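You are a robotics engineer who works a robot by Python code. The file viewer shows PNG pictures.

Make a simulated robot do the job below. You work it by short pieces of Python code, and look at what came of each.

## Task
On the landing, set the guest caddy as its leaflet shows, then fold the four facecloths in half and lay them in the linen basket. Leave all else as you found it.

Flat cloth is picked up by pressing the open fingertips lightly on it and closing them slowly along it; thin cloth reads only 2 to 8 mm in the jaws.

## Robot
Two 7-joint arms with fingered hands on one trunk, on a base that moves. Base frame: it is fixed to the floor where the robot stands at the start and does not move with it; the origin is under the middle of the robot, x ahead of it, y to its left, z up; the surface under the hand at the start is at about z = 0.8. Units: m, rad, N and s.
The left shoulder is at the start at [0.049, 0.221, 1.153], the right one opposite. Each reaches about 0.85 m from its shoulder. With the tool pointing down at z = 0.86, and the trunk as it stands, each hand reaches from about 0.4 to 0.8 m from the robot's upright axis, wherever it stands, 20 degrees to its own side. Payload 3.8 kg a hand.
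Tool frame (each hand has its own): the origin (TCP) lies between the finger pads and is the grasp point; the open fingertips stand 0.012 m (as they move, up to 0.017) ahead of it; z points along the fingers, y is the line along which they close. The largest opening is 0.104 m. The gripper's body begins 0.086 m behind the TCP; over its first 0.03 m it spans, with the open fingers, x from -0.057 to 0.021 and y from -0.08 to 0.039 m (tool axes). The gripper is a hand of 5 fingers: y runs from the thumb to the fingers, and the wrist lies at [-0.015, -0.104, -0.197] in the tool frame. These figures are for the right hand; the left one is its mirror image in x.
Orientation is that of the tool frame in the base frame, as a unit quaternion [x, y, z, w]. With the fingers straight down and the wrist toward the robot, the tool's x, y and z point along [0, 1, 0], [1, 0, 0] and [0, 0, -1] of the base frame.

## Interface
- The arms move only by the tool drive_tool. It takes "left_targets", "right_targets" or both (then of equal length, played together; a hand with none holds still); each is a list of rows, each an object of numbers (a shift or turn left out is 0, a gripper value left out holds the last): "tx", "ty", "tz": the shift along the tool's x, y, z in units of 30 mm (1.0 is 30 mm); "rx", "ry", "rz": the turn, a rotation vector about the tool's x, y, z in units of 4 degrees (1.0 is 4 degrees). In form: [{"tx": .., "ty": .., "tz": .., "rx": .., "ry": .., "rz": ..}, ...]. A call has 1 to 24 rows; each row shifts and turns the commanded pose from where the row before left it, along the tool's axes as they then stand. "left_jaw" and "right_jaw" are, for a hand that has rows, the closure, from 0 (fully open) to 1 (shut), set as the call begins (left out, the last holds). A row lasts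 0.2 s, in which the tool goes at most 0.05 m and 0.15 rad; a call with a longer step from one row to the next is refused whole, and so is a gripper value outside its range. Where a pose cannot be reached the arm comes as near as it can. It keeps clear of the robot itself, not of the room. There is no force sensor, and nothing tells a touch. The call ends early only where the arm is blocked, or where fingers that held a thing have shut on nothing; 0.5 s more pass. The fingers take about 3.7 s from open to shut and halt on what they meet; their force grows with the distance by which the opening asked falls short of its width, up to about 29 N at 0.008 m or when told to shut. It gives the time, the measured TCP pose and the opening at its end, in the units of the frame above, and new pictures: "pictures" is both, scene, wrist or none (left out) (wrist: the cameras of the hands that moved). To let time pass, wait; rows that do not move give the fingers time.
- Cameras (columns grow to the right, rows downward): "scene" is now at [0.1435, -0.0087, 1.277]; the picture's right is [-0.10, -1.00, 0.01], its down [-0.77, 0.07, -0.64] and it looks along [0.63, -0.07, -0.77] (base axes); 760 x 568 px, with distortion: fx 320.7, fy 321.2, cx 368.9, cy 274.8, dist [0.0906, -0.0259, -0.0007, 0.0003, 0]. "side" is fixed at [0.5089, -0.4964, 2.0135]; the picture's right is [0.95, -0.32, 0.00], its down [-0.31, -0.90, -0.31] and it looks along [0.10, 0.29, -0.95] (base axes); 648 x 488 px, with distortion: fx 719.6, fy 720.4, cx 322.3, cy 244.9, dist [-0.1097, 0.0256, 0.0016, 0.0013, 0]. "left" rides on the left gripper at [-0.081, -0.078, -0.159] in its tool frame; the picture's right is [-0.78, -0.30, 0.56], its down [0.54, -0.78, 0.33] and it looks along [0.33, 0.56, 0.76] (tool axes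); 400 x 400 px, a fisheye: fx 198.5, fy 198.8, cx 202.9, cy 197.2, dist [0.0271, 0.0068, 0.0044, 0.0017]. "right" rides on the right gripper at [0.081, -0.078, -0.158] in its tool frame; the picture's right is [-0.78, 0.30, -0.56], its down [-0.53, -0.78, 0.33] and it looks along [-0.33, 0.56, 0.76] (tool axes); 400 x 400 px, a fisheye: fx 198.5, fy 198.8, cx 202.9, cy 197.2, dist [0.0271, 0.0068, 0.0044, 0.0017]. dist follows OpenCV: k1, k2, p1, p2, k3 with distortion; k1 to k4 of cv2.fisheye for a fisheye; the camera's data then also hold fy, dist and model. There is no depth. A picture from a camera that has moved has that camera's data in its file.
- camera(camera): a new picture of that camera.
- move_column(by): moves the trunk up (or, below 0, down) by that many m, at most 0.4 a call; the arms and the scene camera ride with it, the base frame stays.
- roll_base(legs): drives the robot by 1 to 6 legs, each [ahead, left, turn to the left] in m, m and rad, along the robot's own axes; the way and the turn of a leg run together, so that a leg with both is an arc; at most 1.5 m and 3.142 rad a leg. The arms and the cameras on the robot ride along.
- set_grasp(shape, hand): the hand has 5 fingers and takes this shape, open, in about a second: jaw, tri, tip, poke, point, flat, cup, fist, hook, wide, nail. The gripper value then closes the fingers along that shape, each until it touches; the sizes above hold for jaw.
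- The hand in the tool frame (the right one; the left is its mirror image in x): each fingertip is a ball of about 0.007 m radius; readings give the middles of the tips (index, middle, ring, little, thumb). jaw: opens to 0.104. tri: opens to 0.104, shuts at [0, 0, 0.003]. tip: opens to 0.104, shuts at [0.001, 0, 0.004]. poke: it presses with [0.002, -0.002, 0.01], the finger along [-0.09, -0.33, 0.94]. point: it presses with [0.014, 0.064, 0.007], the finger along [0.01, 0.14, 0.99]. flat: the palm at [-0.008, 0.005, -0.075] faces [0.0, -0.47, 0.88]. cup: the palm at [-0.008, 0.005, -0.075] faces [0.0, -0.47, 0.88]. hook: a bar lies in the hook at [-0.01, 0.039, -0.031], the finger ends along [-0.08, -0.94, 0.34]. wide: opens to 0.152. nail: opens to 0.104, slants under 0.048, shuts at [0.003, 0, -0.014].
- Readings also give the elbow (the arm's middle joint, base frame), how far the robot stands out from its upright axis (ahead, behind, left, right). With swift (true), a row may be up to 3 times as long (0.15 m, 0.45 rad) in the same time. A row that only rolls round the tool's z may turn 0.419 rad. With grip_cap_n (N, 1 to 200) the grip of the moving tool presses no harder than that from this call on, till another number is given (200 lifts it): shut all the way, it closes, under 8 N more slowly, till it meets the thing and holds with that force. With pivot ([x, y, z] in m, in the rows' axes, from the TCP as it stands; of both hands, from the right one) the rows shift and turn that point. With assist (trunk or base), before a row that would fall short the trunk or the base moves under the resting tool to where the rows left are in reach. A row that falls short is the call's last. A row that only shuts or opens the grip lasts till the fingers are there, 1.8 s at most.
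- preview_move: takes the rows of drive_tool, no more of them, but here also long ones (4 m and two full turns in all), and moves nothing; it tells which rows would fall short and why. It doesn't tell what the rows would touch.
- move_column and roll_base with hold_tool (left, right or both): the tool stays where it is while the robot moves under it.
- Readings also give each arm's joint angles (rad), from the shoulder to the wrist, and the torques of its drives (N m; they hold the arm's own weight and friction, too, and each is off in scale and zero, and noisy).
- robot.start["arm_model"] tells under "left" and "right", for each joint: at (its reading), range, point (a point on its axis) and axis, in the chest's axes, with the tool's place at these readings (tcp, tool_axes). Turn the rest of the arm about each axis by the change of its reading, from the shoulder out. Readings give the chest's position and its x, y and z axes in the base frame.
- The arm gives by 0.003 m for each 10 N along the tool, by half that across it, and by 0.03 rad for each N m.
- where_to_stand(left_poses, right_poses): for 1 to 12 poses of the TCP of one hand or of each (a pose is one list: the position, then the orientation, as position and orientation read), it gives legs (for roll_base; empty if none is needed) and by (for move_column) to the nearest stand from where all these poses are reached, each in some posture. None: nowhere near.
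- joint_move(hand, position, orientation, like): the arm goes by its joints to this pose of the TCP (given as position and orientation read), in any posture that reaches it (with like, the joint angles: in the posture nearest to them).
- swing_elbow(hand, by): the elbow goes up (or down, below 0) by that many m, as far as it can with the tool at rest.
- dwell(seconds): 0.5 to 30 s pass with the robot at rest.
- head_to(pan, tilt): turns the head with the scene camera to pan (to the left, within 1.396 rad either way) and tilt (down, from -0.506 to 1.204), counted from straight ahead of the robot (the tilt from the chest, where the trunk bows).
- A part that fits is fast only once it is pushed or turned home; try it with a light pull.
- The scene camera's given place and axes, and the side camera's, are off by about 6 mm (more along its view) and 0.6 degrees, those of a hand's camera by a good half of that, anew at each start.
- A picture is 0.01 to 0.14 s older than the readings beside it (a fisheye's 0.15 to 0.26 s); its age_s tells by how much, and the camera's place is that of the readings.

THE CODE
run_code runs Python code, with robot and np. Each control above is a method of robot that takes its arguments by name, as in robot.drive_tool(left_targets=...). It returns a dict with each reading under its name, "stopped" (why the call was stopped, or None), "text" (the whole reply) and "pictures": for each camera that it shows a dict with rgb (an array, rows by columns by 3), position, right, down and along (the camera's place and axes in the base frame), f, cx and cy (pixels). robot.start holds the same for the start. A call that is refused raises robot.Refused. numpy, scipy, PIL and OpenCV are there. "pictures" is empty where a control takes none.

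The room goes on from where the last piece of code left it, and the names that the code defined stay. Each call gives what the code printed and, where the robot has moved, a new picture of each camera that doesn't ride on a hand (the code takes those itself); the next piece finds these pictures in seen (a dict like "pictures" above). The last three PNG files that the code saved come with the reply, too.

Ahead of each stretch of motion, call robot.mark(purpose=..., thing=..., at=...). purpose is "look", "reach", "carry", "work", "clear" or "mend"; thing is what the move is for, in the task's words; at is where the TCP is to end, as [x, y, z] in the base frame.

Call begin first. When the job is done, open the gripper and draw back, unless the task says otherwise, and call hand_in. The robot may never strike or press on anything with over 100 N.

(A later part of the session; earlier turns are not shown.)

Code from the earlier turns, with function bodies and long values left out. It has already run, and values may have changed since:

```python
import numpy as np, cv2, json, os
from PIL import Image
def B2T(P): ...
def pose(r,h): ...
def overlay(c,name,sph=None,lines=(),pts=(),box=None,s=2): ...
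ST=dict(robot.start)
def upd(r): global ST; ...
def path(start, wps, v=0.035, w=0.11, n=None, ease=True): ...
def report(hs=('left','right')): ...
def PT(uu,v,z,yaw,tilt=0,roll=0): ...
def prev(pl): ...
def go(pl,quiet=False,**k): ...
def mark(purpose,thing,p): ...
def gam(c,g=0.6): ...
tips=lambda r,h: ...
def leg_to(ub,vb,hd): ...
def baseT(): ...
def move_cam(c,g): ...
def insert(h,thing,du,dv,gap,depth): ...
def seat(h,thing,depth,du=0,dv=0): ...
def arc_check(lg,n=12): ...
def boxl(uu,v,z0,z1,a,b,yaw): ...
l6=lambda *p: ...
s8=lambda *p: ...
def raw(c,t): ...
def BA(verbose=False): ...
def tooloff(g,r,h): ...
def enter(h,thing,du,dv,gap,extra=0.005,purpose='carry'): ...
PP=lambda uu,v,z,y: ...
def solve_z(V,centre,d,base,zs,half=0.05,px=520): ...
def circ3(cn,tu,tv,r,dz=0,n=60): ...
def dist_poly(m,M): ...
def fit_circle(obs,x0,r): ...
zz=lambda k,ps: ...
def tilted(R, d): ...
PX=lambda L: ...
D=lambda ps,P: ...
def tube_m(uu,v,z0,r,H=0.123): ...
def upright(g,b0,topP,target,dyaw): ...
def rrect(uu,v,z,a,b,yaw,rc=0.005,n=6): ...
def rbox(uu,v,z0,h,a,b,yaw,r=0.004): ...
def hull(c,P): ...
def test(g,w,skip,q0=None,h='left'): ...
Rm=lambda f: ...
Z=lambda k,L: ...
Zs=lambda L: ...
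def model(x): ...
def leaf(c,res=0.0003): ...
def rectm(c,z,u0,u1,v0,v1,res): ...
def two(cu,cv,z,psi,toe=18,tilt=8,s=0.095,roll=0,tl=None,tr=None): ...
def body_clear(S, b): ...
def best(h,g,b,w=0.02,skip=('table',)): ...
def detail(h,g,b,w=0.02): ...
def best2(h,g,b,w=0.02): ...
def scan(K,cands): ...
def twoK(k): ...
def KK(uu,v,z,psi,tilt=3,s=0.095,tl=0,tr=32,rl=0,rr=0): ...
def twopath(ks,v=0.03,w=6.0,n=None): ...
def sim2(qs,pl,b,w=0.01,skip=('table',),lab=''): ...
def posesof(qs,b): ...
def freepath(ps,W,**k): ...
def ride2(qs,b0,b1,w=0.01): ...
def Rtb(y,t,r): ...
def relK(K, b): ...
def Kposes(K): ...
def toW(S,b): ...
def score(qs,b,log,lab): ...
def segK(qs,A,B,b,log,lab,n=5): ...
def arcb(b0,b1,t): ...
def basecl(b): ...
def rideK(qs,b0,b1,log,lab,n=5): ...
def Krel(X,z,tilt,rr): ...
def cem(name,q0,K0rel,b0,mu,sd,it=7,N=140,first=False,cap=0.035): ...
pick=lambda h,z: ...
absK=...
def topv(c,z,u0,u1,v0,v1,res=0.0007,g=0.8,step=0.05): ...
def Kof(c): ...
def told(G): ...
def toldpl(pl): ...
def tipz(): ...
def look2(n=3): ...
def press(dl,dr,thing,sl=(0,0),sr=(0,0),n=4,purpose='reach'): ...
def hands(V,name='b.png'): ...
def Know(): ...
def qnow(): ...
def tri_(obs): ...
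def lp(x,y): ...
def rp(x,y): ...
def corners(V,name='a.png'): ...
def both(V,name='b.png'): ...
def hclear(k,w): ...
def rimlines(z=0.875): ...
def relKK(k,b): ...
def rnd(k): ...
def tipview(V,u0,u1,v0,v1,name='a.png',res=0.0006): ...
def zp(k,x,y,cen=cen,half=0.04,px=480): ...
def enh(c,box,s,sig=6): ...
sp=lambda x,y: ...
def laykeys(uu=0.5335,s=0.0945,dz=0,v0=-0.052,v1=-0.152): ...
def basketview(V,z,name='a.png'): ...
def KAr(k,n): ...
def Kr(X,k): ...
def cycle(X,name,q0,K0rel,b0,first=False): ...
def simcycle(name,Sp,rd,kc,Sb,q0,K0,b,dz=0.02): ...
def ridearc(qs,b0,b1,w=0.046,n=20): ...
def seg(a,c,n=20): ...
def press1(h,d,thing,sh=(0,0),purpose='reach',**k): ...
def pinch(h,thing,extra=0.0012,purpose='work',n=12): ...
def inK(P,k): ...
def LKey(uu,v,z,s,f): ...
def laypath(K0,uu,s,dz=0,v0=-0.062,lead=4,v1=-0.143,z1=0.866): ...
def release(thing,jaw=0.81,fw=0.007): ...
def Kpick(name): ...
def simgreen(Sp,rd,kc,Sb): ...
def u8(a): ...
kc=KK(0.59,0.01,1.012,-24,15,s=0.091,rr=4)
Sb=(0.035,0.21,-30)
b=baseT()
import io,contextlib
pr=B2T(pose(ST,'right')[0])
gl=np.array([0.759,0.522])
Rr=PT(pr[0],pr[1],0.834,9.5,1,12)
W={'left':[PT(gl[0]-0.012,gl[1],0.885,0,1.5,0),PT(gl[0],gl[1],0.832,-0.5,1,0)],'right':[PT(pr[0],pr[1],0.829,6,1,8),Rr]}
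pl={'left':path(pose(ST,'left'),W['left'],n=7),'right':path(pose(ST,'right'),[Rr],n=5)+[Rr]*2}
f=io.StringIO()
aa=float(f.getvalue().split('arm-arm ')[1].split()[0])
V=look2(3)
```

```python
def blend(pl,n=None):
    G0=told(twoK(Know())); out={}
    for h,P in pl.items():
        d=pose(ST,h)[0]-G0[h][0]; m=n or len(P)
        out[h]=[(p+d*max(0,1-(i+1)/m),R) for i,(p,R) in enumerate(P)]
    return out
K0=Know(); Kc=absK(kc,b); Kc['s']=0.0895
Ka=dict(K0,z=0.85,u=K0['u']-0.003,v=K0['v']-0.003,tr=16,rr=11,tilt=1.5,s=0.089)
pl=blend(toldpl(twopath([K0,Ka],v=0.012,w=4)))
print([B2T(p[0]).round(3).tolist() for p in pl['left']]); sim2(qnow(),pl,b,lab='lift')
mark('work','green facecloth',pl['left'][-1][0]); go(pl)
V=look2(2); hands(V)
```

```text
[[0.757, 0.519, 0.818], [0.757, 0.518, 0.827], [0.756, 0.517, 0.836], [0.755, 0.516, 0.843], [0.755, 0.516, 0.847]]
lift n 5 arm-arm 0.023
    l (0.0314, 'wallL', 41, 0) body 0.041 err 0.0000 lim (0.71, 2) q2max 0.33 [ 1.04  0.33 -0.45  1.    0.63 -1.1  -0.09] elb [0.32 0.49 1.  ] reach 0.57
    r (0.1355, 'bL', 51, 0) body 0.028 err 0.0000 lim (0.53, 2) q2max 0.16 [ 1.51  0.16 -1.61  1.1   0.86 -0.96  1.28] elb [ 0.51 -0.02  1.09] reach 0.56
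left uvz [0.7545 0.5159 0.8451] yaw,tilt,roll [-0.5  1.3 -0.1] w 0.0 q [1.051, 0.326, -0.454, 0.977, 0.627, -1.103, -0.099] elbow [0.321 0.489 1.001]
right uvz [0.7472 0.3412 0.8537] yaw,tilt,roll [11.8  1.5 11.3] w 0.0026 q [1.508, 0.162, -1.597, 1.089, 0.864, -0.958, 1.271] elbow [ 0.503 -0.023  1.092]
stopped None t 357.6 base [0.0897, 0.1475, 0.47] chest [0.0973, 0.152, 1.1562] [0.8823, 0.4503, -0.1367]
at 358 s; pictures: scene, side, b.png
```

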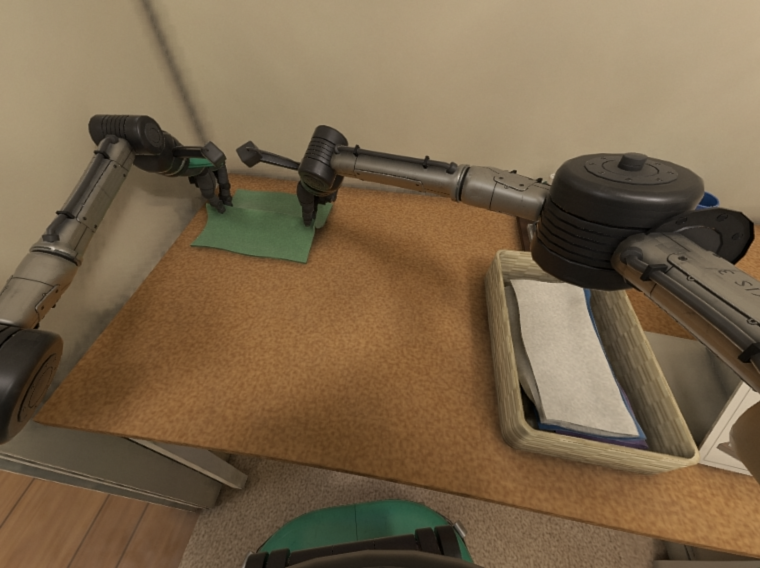

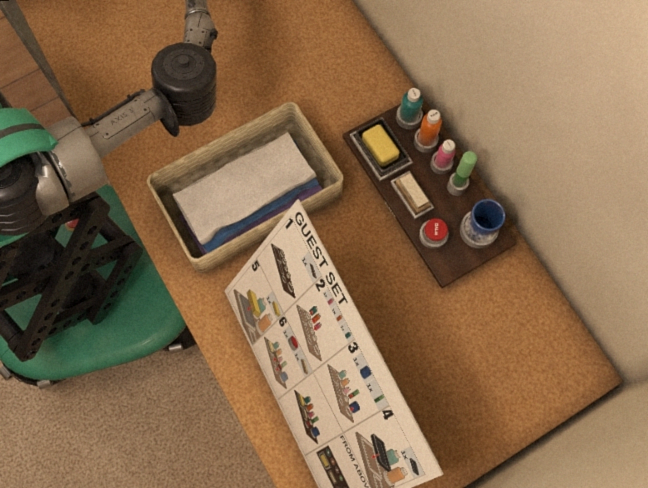

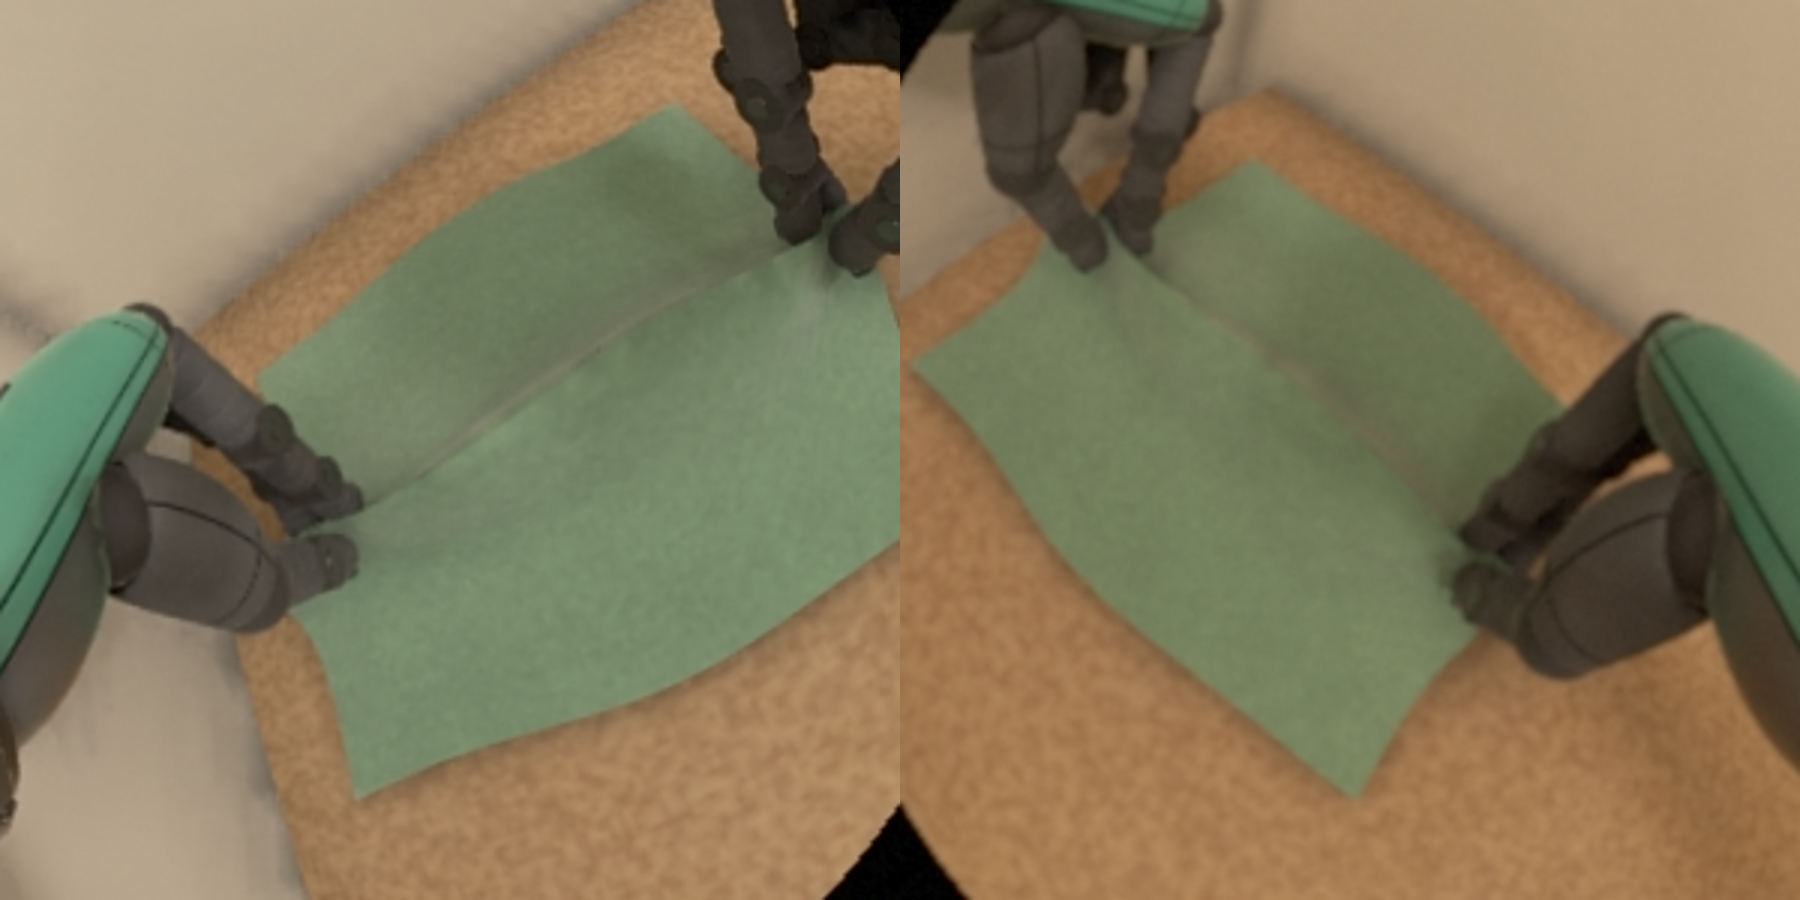

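```python
K0=Know(); print(rnd(K0)); s=0.0895
kc=KK(0.59,0.01,1.012,-24,15,s=s,rr=4); Kc=absK(kc,b)
Kl=dict(K0,z=0.925,u=0.85*K0['u']+0.15*Kc['u'],v=0.82*K0['v']+0.18*Kc['v'],tilt=5,tr=22,rr=9,s=s)
pl=blend(toldpl(twopath([K0,Kl,Kc],v=0.022,w=4)))
q3=sim2(qnow(),pl,b,lab='lift'); prev(pl); ridearc(q3,b,Sb,0.01); print(rnd(Kc),rnd(absK(kc,Sb)),leg_to(*Sb),arc_check(leg_to(*Sb)))
q4=sim2(q3,twopath([absK(kc,Sb),dict(LKey(0.526,-0.07,1.012,s,0),psi=-87),LKey(0.526,-0.07,0.965,s,0.35),LKey(0.526,-0.15,0.875,s,1)]),Sb,lab='lay')
```

```text
{'u': 0.751, 'v': 0.427, 'z': 0.849, 'psi': -3.956, 'tilt': 1.4, 's': 0.089, 'tl': -3.456, 'tr': 15.756, 'rl': 0.1, 'rr': 11.3}
lift n 14 arm-arm 0.025
    l (0.0332, 'wallL', 51, 6) body 0.043 err 0.0000 lim (0.63, 6) q2max 0.39 [ 0.93  0.36 -0.45  1.75  0.59 -1.38  0.18] elb [0.3  0.49 0.98] reach 0.44
    r (0.1385, 'wallB', 7, 0) body 0.031 err 0.0000 lim (0.47, 4) q2max 0.82 [ 1.74  0.82 -1.54  2.05  0.8  -1.18  1.27] elb [ 0.49 -0.21  1.16] reach 0.37
every row is in reach
  arc {'left': (0.0421, 'wallL', 51, np.float64(0.0)), 'right': (0.1189, 'leaflet', 51, np.float64(0.53))} base 0.04
{'u': 0.689, 'v': 0.281, 'z': 1.012, 'psi': -9.556, 'tilt': 15.0, 's': 0.089, 'tl': 0.0, 'tr': 32.0, 'rl': 0.0, 'rr': 4.0} {'u': 0.551, 'v': -0.076, 'z': 1.012, 'psi': -54.0, 'tilt': 15.0, 's': 0.089, 'tl': 0.0, 'tr': 32.0, 'rl': 0.0, 'rr': 4.0} [-0.098, 0.0751, -0.7737] [0.018 0.034 0.051 0.068 0.078 0.078 0.079 0.081 0.082 0.084 0.086 0.088]
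lay n 14 arm-arm 0.049
    l (0.0254, 'bR', 1, 13) body 0.028 err 0.0000 lim (0.48, 2) q2max 0.36 [ 1.01  0.08 -0.48  0.97  1.12 -0.97 -0.89] elb [0.4  0.26 0.99] reach 0.58
    r (0.0203, 'bN', 21, 13) body 0.043 err 0.0000 lim (0.04, 6) q2max 0.82 [ 1.62  0.53 -1.88  1.96  0.44 -1.76  1.99] elb [ 0.13 -0.25  1.12] reach 0.39
at 358 s; pictures: scene, side
```

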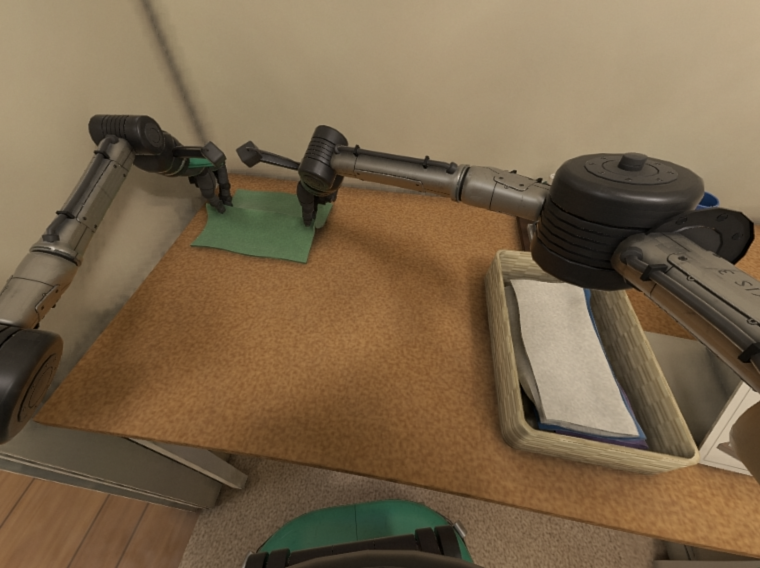

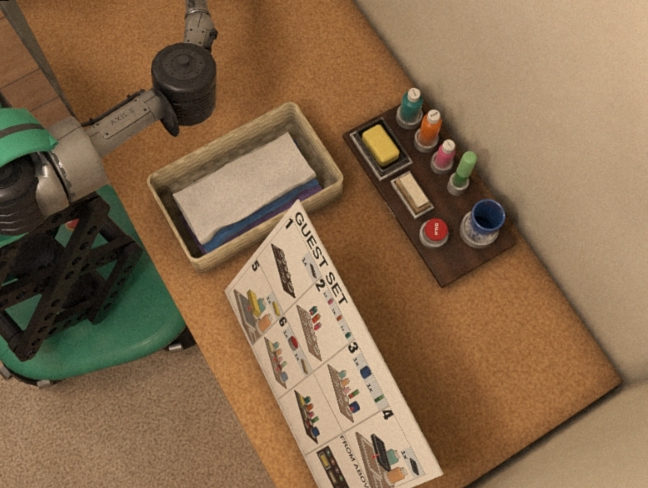

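```python
kc=KK(0.59,0.01,1.018,-25,15,s=s,rr=4); Kc=absK(kc,b)
pl=blend(toldpl(twopath([K0,Kl,Kc],v=0.022,w=4)))
mark('work','green facecloth',pl['left'][-1][0]); go(pl)
V=look2(2); both(V)
K0=Know(); kc=relKK(K0,b)
for Sb_ in [(0.035,0.21,-30),(0.0255,0.179,-33),(0.02,0.19,-35),(0.02,0.17,-33),(0.01,0.17,-32)]:
    print(Sb_,rnd(absK(kc,Sb_)),arc_check(leg_to(*Sb_)).min()); ridearc(qnow(),b,Sb_,0.01)
    sim2(qnow(),twopath([absK(kc,Sb_),dict(LKey(0.526,-0.07,1.012,s,0),psi=-87),LKey(0.526,-0.07,0.965,s,0.35),LKey(0.526,-0.15,0.875,s,1),LKey(0.526,-0.15,0.93,s,1)]),Sb_,lab='lay')
```

```text
left uvz [0.7015 0.3689 1.0147] yaw,tilt,roll [-10.7  15.1  -0.1] w 0.0 q [0.965, 0.365, -0.457, 1.728, 0.62, -1.377, 0.168] elbow [0.303 0.496 0.982]
right uvz [0.6742 0.1968 1.0219] yaw,tilt,roll [21.1 14.9  3.7] w 0.0 q [1.754, 0.803, -1.518, 2.035, 0.815, -1.223, 1.276] elbow [ 0.485 -0.206  1.163]
stopped None t 360.9 base [0.0897, 0.1475, 0.47] chest [0.0974, 0.1518, 1.1557] [0.8823, 0.4503, -0.1373]
(0.035, 0.21, -30) {'u': 0.551, 'v': -0.076, 'z': 1.018, 'psi': -54.895, 'tilt': 15.0, 's': 0.089, 'tl': 0.249, 'tr': 31.551, 'rl': 0.1, 'rr': 3.7} 0.018
  arc {'left': (0.0403, 'wallL', 51, np.float64(0.0)), 'right': (0.1228, 'leaflet', 51, np.float64(0.53))} base 0.04
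lay n 15 arm-arm 0.049
    l (0.026, 'bR', 1, 11) body 0.028 err 0.0000 lim (0.48, 2) q2max 0.36 [ 1.07  0.1  -0.49  1.05  1.1  -1.04 -0.77] elb [0.41 0.26 1.  ] reach 0.57
    r (0.0205, 'bN', 21, 11) body 0.043 err 0.0000 lim (0.04, 6) q2max 0.80 [ 1.7   0.57 -1.8   2.02  0.53 -1.81  1.91] elb [ 0.13 -0.25  1.14] reach 0.38
(0.0255, 0.179, -33) {'u': 0.526, 'v': -0.134, 'z': 1.018, 'psi': -57.895, 'tilt': 15.0, 's': 0.089, 'tl': 0.249, 'tr': 31.551, 'rl': 0.1, 'rr': 3.7} 0.018
  arc {'left': (0.0403, 'wallL', 51, np.float64(0.0)), 'right': (0.1037, 'leaflet', 51, np.float64(0.58))} base 0.04
lay n 15 arm-arm 0.049
    l (0.0256, 'bR', 1, 11) body 0.036 err 0.0000 lim (0.62, 2) q2max 0.43 [ 0.98  0.23 -0.42  1.21  1.12 -1.1  -0.75] elb [0.41 0.26 0.98] reach 0.54
    r (0.0203, 'bN', 21, 11) body 0.033 err 0.0000 lim (0.03, 6) q2max 0.78 [ 1.71  0.39 -1.8   1.94  0.56 -1.83  1.94] elb [ 0.14 -0.26  1.15] reach 0.40
(0.02, 0.19, -35) {'u': 0.509, 'v': -0.14, 'z': 1.018, 'psi': -59.895, 'tilt': 15.0, 's': 0.089, 'tl': 0.249, 'tr': 31.551, 'rl': 0.1, 'rr': 3.7} 0.018
  arc {'left': (0.0403, 'wallL', 51, np.float64(0.0)), 'right': (0.1072, 'leaflet', 51, np.float64(0.53))} base 0.04
lay n 15 arm-arm 0.049
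    l (0.0254, 'bR', 1, 11) body 0.037 err 0.0000 lim (0.63, 2) q2max 0.44 [ 0.99  0.25 -0.4   1.19  1.12 -1.09 -0.75] elb [0.41 0.26 0.98] reach 0.55
    r (0.0203, 'bN', 21, 11) body 0.032 err 0.0000 lim (0.07, 6) q2max 0.77 [ 1.7   0.37 -1.79  1.89  0.55 -1.78  1.9 ] elb [ 0.12 -0.25  1.15] reach 0.41
(0.02, 0.17, -33) {'u': 0.52, 'v': -0.143, 'z': 1.018, 'psi': -57.895, 'tilt': 15.0, 's': 0.089, 'tl': 0.249, 'tr': 31.551, 'rl': 0.1, 'rr': 3.7} 0.018
  arc {'left': (0.0403, 'wallL', 51, np.float64(0.0)), 'right': (0.099, 'leaflet', 51, np.float64(0.58))} base 0.04
lay n 15 arm-arm 0.049
    l (0.0256, 'bR', 1, 11) body 0.037 err 0.0000 lim (0.63, 2) q2max 0.44 [ 0.97  0.25 -0.41  1.22  1.13 -1.11 -0.76] elb [0.41 0.25 0.98] reach 0.54
    r (0.0203, 'bN', 21, 11) body 0.031 err 0.0000 lim (0.02, 6) q2max 0.77 [ 1.7   0.36 -1.8   1.91  0.57 -1.84  1.94] elb [ 0.14 -0.26  1.15] reach 0.41
(0.01, 0.17, -32) {'u': 0.516, 'v': -0.134, 'z': 1.018, 'psi': -56.895, 'tilt': 15.0, 's': 0.089, 'tl': 0.249, 'tr': 31.551, 'rl': 0.1, 'rr': 3.7} 0.018
  arc {'left': (0.0403, 'wallL', 51, np.float64(0.0)), 'right': (0.1, 'leaflet', 51, np.float64(0.58))} base 0.04
lay n 15 arm-arm 0.049
    l (0.0257, 'bR', 1, 11) body 0.035 err 0.0000 lim (0.6, 2) q2max 0.42 [ 1.02  0.22 -0.41  1.14  1.15 -1.1  -0.81] elb [0.4  0.25 0.99] reach 0.55
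    r (0.0204, 'bN', 21, 11) body 0.031 err 0.0000 lim (0.04, 6) q2max 0.77 [ 1.7   0.36 -1.79  1.89  0.57 -1.83  1.93] elb [ 0.14 -0.26  1.15] reach 0.41
at 362 s; pictures: scene, side, b.png
```

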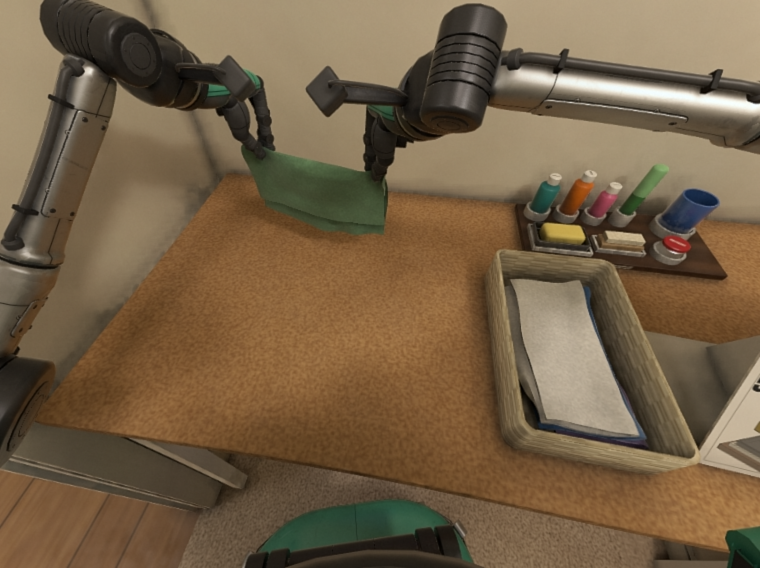

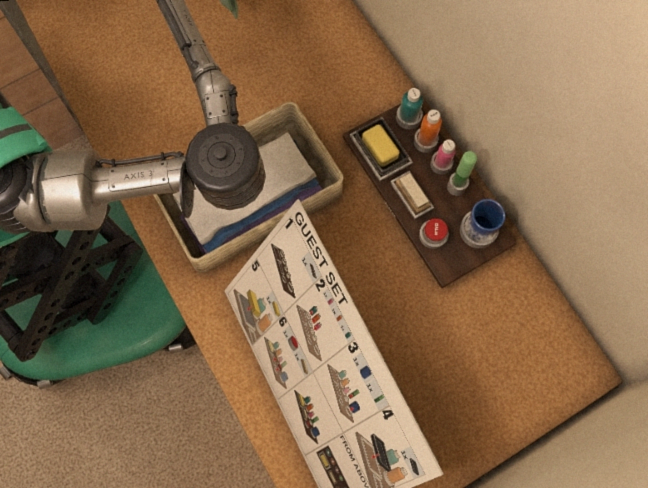

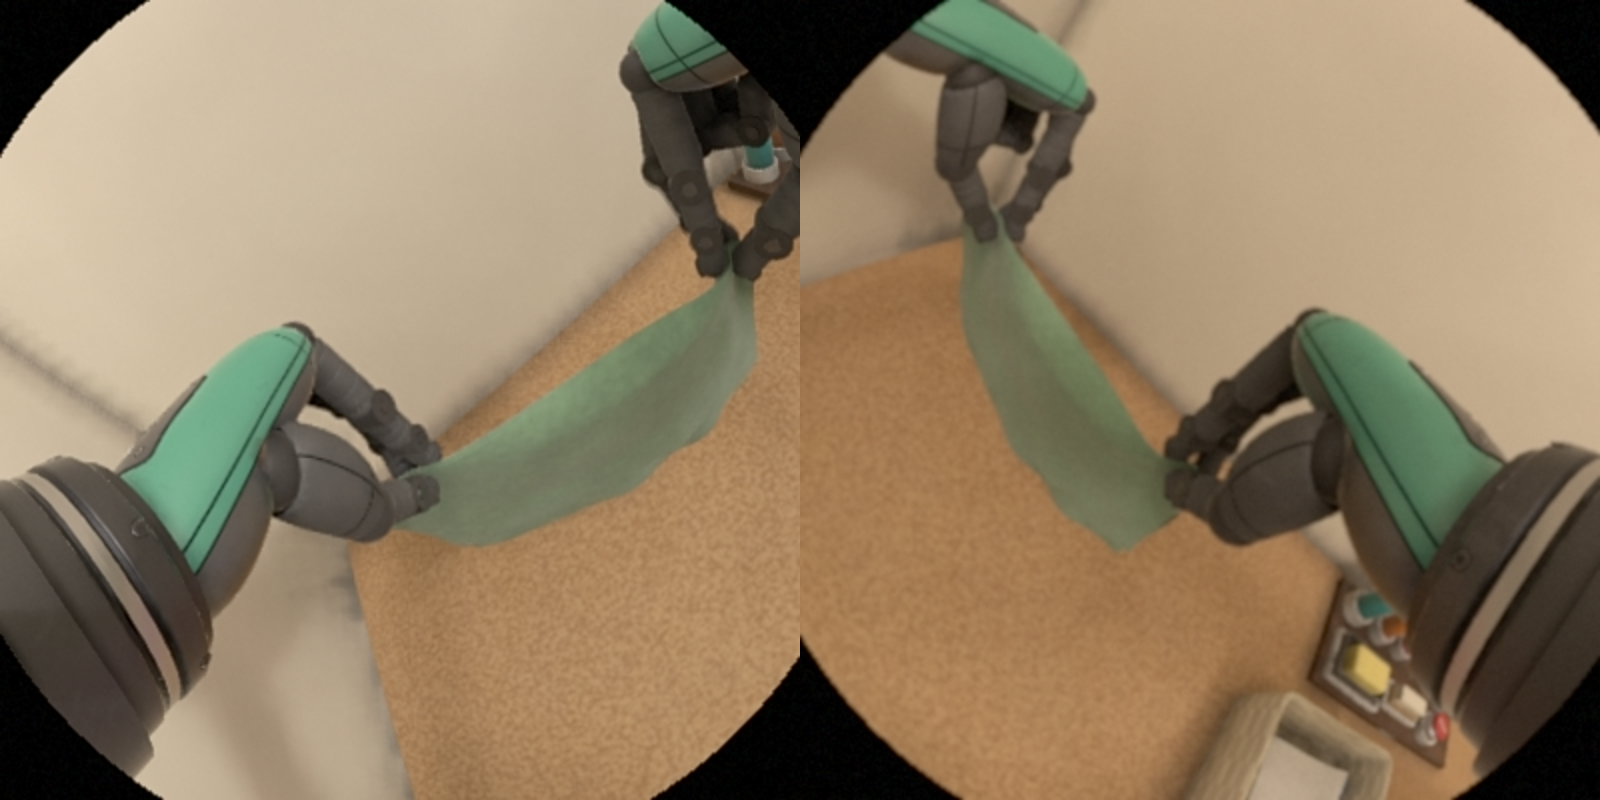

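```python
for Sb_ in [(0.03,0.22,-33),(0.025,0.215,-35),(0.03,0.23,-36),(0.02,0.21,-32),(0.035,0.235,-34)]:
    print(Sb_,rnd(absK(kc,Sb_)),arc_check(leg_to(*Sb_)).min())
    sim2(qnow(),twopath([absK(kc,Sb_),dict(LKey(0.526,-0.07,1.012,s,0),psi=-87),LKey(0.526,-0.07,0.965,s,0.35),LKey(0.526,-0.15,0.875,s,1),LKey(0.526,-0.15,0.93,s,1)]),Sb_,lab='lay')
Image.fromarray(np.hstack([topv(V['side'],0.84,0.37,0.70,-0.22,0.0,res=0.0005),topv(V['scene'],0.84,0.37,0.70,-0.22,0.0,res=0.0005)])).save('a.png')
```

```text
(0.03, 0.22, -33) {'u': 0.53, 'v': -0.093, 'z': 1.018, 'psi': -57.895, 'tilt': 15.0, 's': 0.089, 'tl': 0.249, 'tr': 31.551, 'rl': 0.1, 'rr': 3.7} 0.018
lay n 15 arm-arm 0.049
    l (0.0256, 'bR', 1, 11) body 0.031 err 0.0000 lim (0.52, 2) q2max 0.37 [ 1.06  0.14 -0.46  1.06  1.09 -1.04 -0.76] elb [0.42 0.27 1.  ] reach 0.56
    r (0.0203, 'bN', 21, 11) body 0.041 err 0.0000 lim (0.09, 6) q2max 0.79 [ 1.7   0.51 -1.8   1.96  0.52 -1.76  1.88] elb [ 0.11 -0.24  1.14] reach 0.40
(0.025, 0.215, -35) {'u': 0.514, 'v': -0.115, 'z': 1.018, 'psi': -59.895, 'tilt': 15.0, 's': 0.089, 'tl': 0.249, 'tr': 31.551, 'rl': 0.1, 'rr': 3.7} 0.018
lay n 15 arm-arm 0.049
    l (0.0254, 'bR', 1, 11) body 0.034 err 0.0000 lim (0.58, 2) q2max 0.40 [ 1.03  0.2  -0.43  1.12  1.1  -1.06 -0.75] elb [0.42 0.27 0.99] reach 0.56
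    r (0.0203, 'bN', 21, 11) body 0.037 err 0.0000 lim (0.11, 6) q2max 0.78 [ 1.7   0.44 -1.79  1.91  0.53 -1.74  1.87] elb [ 0.11 -0.23  1.15] reach 0.41
(0.03, 0.23, -36) {'u': 0.513, 'v': -0.108, 'z': 1.018, 'psi': -60.895, 'tilt': 15.0, 's': 0.089, 'tl': 0.249, 'tr': 31.551, 'rl': 0.1, 'rr': 3.7} 0.018
lay n 14 arm-arm 0.049
    l (0.0259, 'bR', 1, 10) body 0.033 err 0.0000 lim (0.57, 2) q2max 0.39 [ 1.04  0.19 -0.44  1.1   1.08 -1.04 -0.73] elb [0.42 0.27 1.  ] reach 0.56
    r (0.0205, 'bN', 21, 10) body 0.039 err 0.0000 lim (0.14, 6) q2max 0.78 [ 1.7   0.46 -1.79  1.91  0.51 -1.71  1.84] elb [ 0.1  -0.22  1.14] reach 0.41
(0.02, 0.21, -32) {'u': 0.526, 'v': -0.094, 'z': 1.018, 'psi': -56.895, 'tilt': 15.0, 's': 0.089, 'tl': 0.249, 'tr': 31.551, 'rl': 0.1, 'rr': 3.7} 0.018
lay n 15 arm-arm 0.049
    l (0.0257, 'bR', 1, 11) body 0.030 err 0.0000 lim (0.51, 2) q2max 0.37 [ 1.08  0.14 -0.46  1.02  1.12 -1.05 -0.81] elb [0.41 0.26 1.  ] reach 0.57
    r (0.0204, 'bN', 21, 11) body 0.039 err 0.0000 lim (0.08, 6) q2max 0.79 [ 1.7   0.48 -1.79  1.93  0.53 -1.77  1.89] elb [ 0.12 -0.24  1.14] reach 0.40
(0.035, 0.235, -34) {'u': 0.53, 'v': -0.086, 'z': 1.018, 'psi': -58.895, 'tilt': 15.0, 's': 0.089, 'tl': 0.249, 'tr': 31.551, 'rl': 0.1, 'rr': 3.7} 0.018
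lay n 15 arm-arm 0.049
    l (0.0255, 'bR', 1, 11) body 0.030 err 0.0000 lim (0.51, 2) q2max 0.37 [ 1.07  0.13 -0.47  1.05  1.08 -1.02 -0.75] elb [0.42 0.27 1.  ] reach 0.57
    r (0.0203, 'bN', 21, 11) body 0.043 err 0.0000 lim (0.12, 6) q2max 0.79 [ 1.7   0.54 -1.79  1.96  0.51 -1.72  1.85] elb [ 0.1  -0.23  1.14] reach 0.40
at 362 s; pictures: a.png
```

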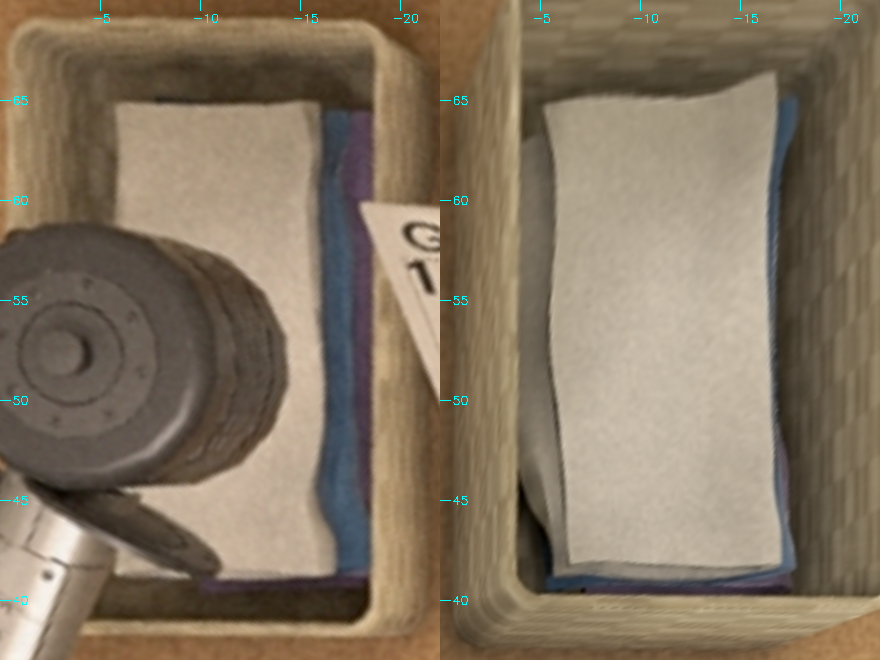

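```python
Sb=(0.031,0.233,-35); ridearc(qnow(),b,Sb,0.01); lg=leg_to(*Sb); print(lg,arc_check(lg).min())
mark('carry','green facecloth',twoK(absK(kc,Sb))['left'][0]); upd(robot.roll_base(legs=[lg])); report(('left','right')); b=baseT(); print(b); K0=Know(); print(rnd(K0))
V=look2(2); both(V)
```

```text
arc {'left': (0.0403, 'wallL', 51, np.float64(0.0)), 'right': (0.1272, 'leaflet', 51, np.float64(0.42))} base 0.04
[-0.1101, 0.0938, -0.861] 0.018
left uvz [ 0.5932 -0.0565  1.0144] yaw,tilt,roll [-60.5  15.1  -0.1] w 0.0 q [0.965, 0.365, -0.457, 1.728, 0.62, -1.377, 0.168] elbow [0.432 0.33  0.983]
right uvz [ 0.4434 -0.1467  1.0211] yaw,tilt,roll [-28.6  14.8   3.7] w 0.0 q [1.754, 0.803, -1.518, 2.035, 0.815, -1.223, 1.274] elbow [ 0.013 -0.261  1.162]
stopped None t 364.6 base [-0.0198, 0.2332, -0.401] chest [-0.012, 0.2288, 1.1559] [0.9128, -0.3845, -0.1378]
(np.float64(0.03154785200728652), np.float64(0.23190302506376745), np.float64(-35.57560758474601))
{'u': 0.519, 'v': -0.103, 'z': 1.017, 'psi': -58.947, 'tilt': 14.95, 's': 0.09, 'tl': 1.553, 'tr': 30.347, 'rl': 0.1, 'rr': 3.7}
at 366 s; pictures: scene, side, b.png
```

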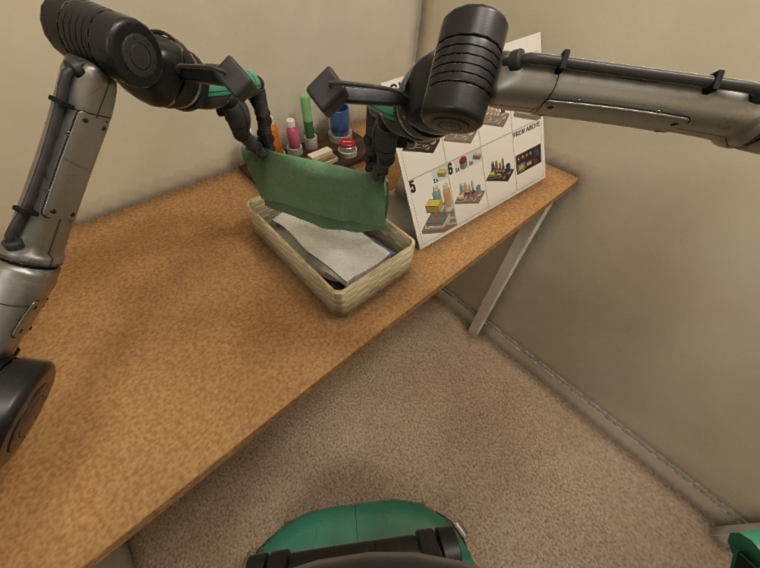

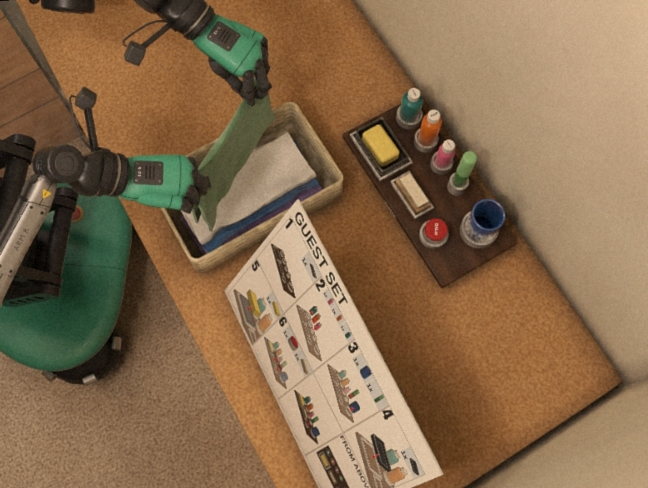

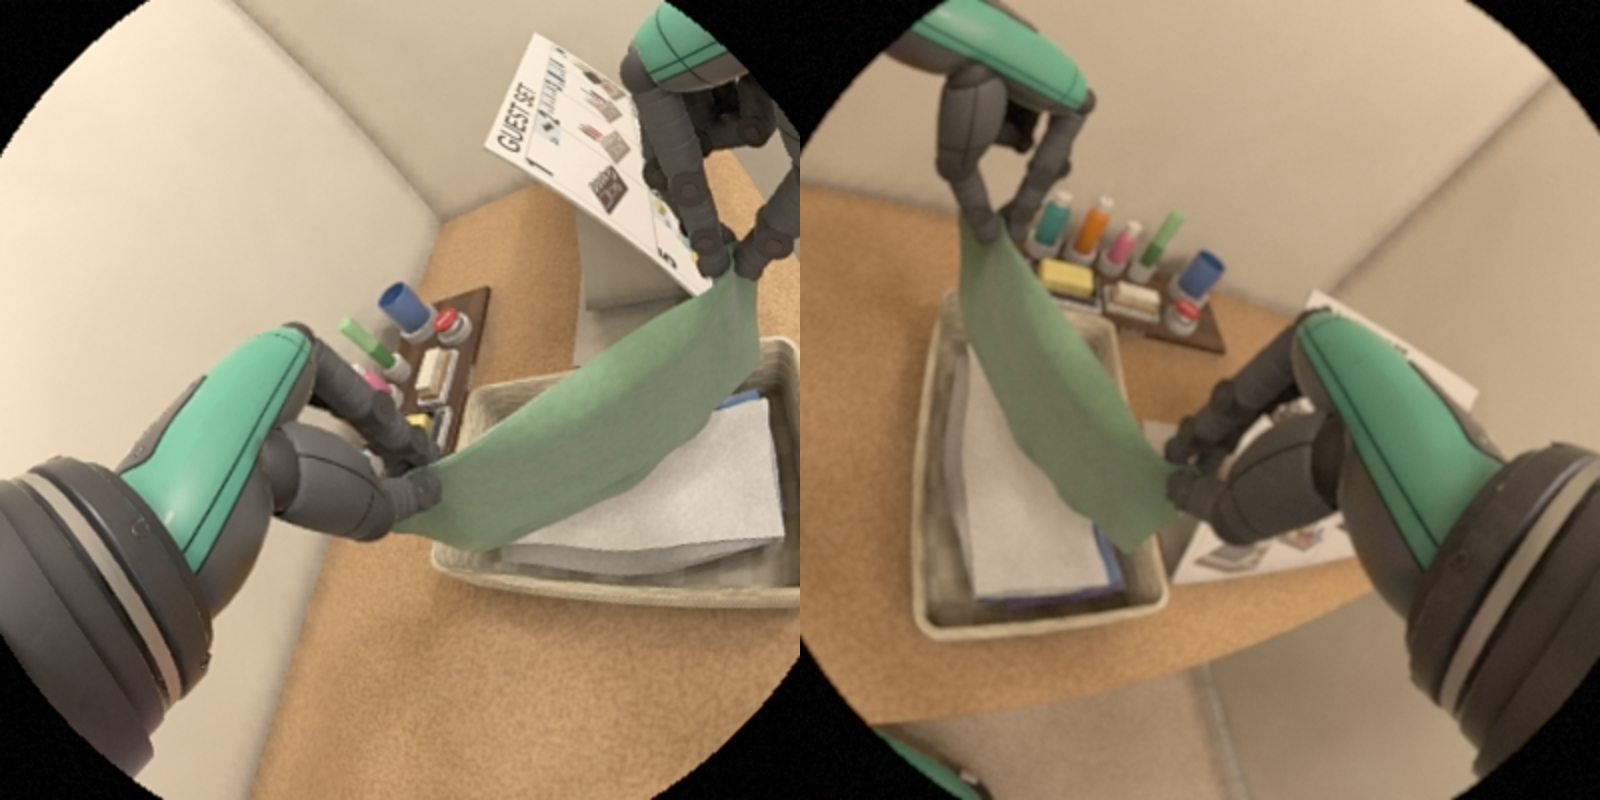

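```python
uu=0.526; v0=-0.07; s=0.0895
ks=[K0,dict(LKey(uu,v0-0.004,1.012,s,0),psi=-84),dict(LKey(uu,v0,0.978,s,0.25),psi=-89)]
pl=blend(toldpl(twopath(ks,v=0.022,w=4))); sim2(qnow(),pl,b,lab='turn'); prev(pl)
mark('carry','green facecloth',pl['left'][-1][0]); go(pl)
V=look2(3); both(V); K0=Know(); print(rnd(K0))
Image.fromarray(np.hstack([overlay(gam(V['scene'],0.8),None,box=(170,90,450,340),s=3),overlay(gam(V['side'],0.8),None,box=(100,50,380,300),s=3)])).save('a.png')
```

```text
turn n 11 arm-arm 0.051
    l (0.0901, 'bL', 19, 10) body 0.045 err 0.0000 lim (0.64, 6) q2max 0.38 [ 0.98  0.36 -0.39  1.41  1.11 -1.25 -0.55] elb [0.44 0.33 0.99] reach 0.51
    r (0.0968, 'bL', 19, 10) body 0.040 err 0.0000 lim (0.14, 6) q2max 0.79 [ 1.72  0.35 -1.63  1.96  0.65 -1.87  1.88] elb [ 0.13 -0.2   1.15] reach 0.39
every row is in reach
left uvz [ 0.6118 -0.0683  0.9757] yaw,tilt,roll [-88.9  18.2   0.8] w 0.0 q [0.997, 0.353, -0.386, 1.396, 1.103, -1.257, -0.545] elbow [0.437 0.325 0.988]
right uvz [ 0.4381 -0.068   0.9818] yaw,tilt,roll [-57.   18.2   0.5] w 0.0 q [1.723, 0.347, -1.62, 1.957, 0.656, -1.874, 1.862] elbow [ 0.132 -0.201  1.152]
stopped None t 369.4 base [-0.0198, 0.2331, -0.401] chest [-0.0123, 0.229, 1.1548] [0.913, -0.3837, -0.1383]
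{'u': 0.525, 'v': -0.07, 'z': 0.979, 'psi': -89.135, 'tilt': 18.2, 's': 0.089, 'tl': -0.235, 'tr': 32.135, 'rl': -0.8, 'rr': 0.5}
at 370 s; pictures: scene, side, b.png, a.png
```

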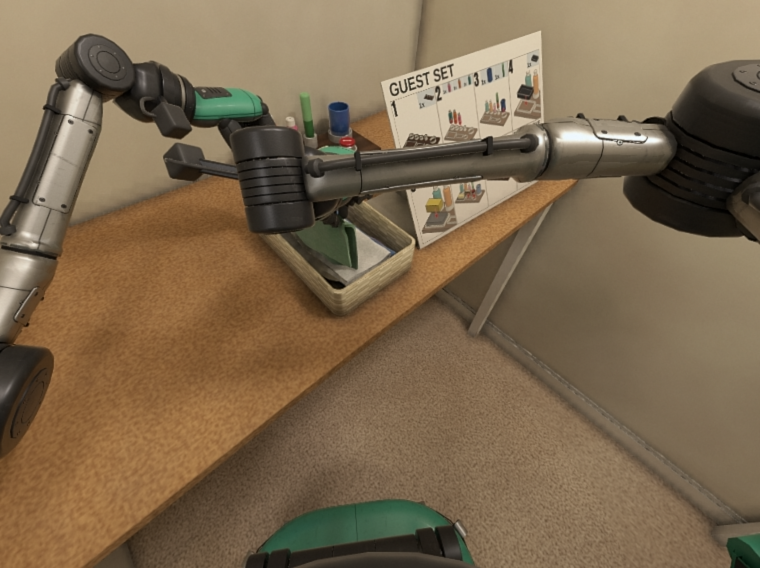

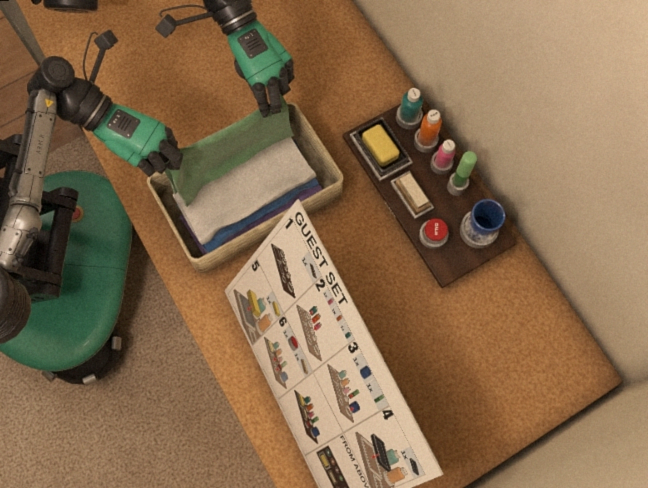

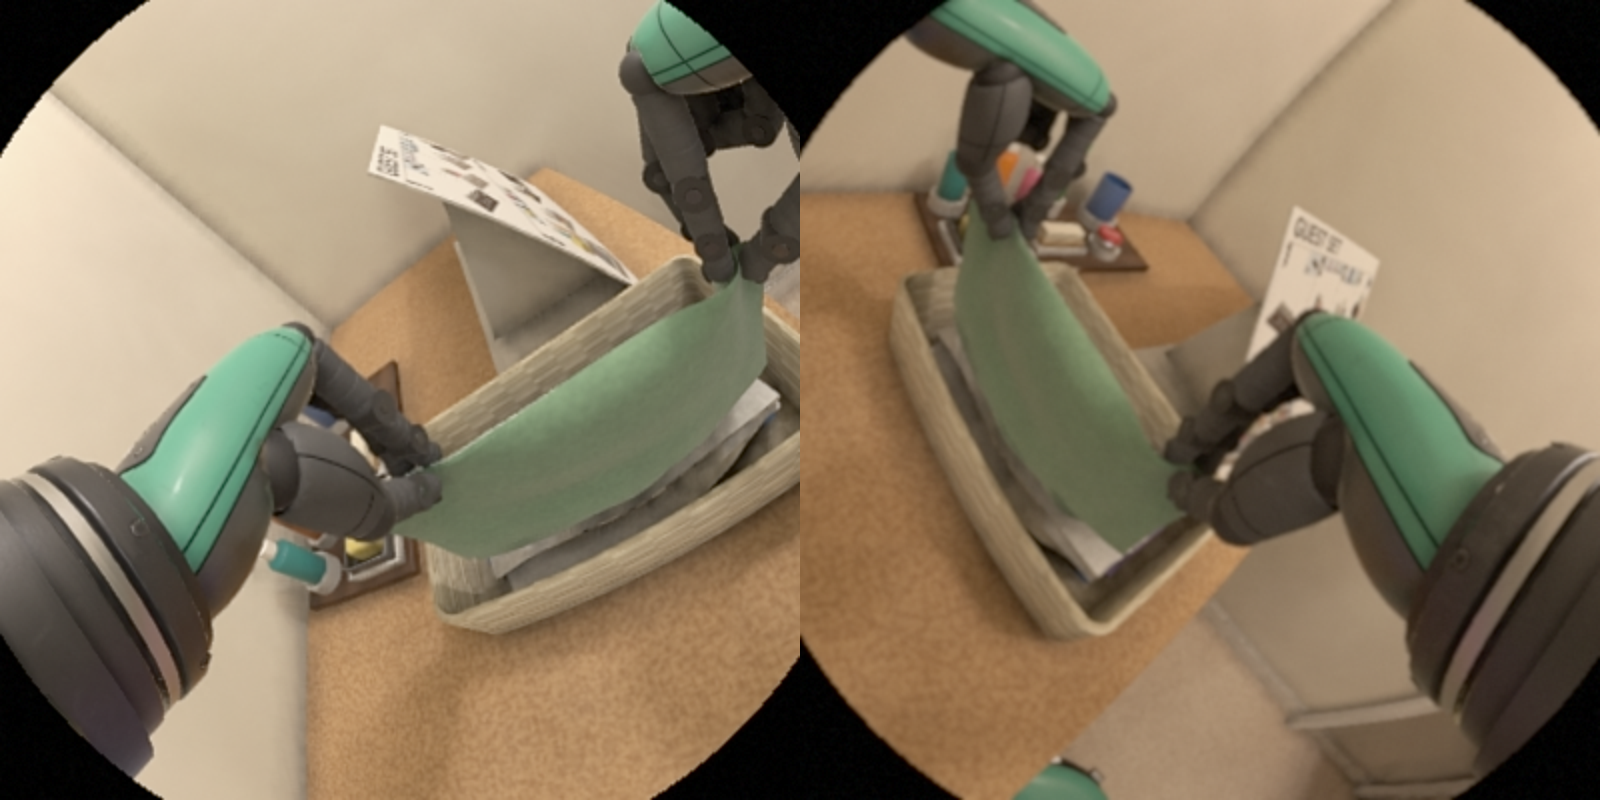

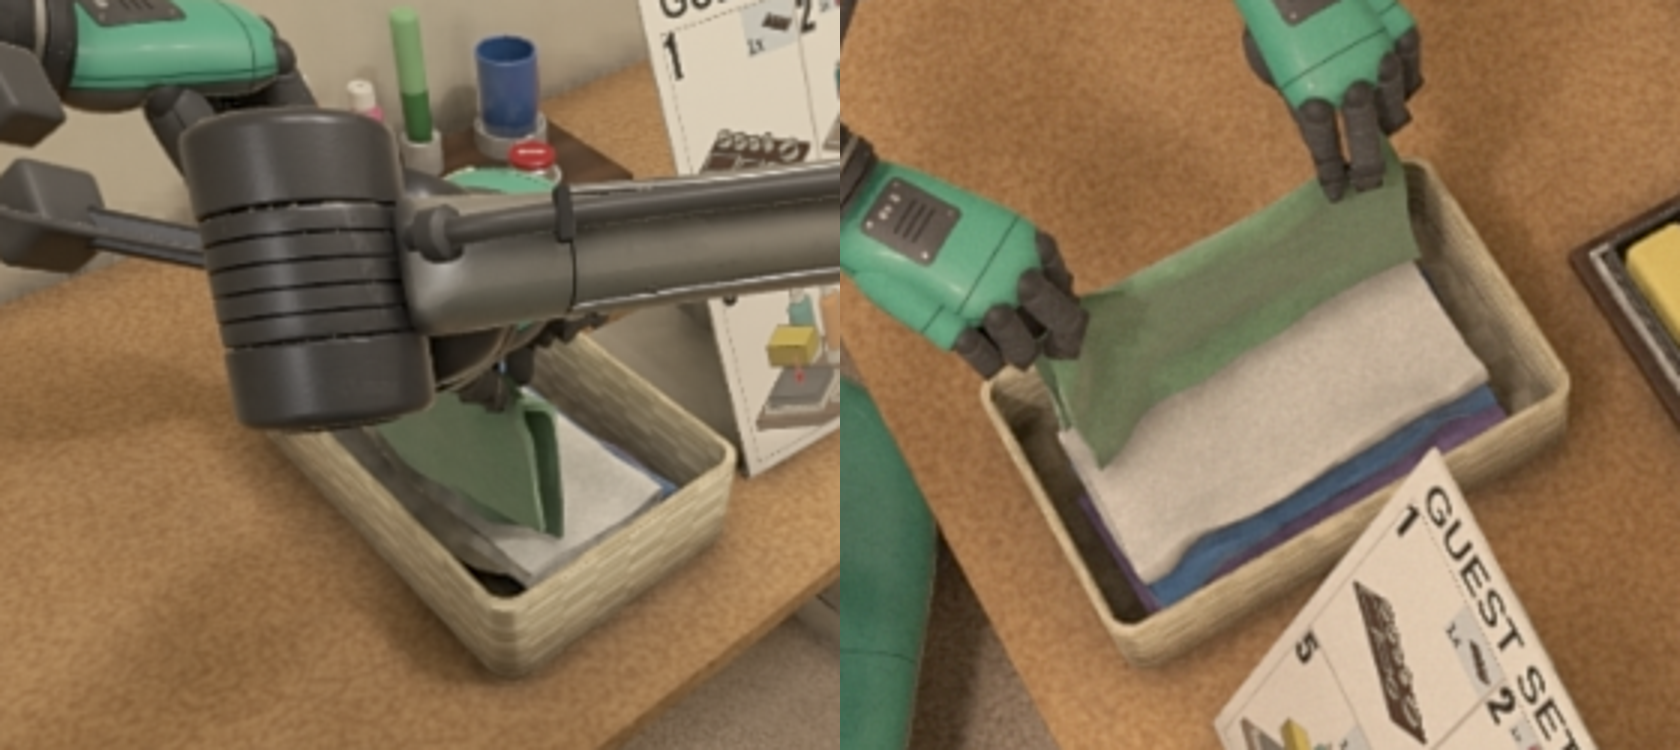

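```python
for lab,o in [('right long',{'side':(187.3,206),'scene':(357.7,269)}),('right short',{'scene':(351.7,267.3),'right':(161,276.5),'left':(383,181)}),('left short',{'left':(238,279),'right':(78,166)}),('white near-left corner',{'right':(146,290),'left':(390,200),'scene':(346,284.5)})]:
    print(lab); print(tri_(o))
Image.fromarray(np.hstack([topv(V[k],0.845,0.37,0.70,-0.22,0.02,res=0.0005) for k in ('left','right','side')])).save('a.png')
```

```text
right long
(array([ 0.424 , -0.0947,  0.8447]), [1.6, 1.6])
right short
(array([ 0.414 , -0.0734,  0.8754]), [2.1, 5.0, 3.5])
left short
(array([ 0.6697, -0.0908,  0.8083]), [2.7, 2.7])
white near-left corner
(array([ 0.4109, -0.0593,  0.8448]), [3.7, 3.2, 2.1])
at 370 s; pictures: a.png
```

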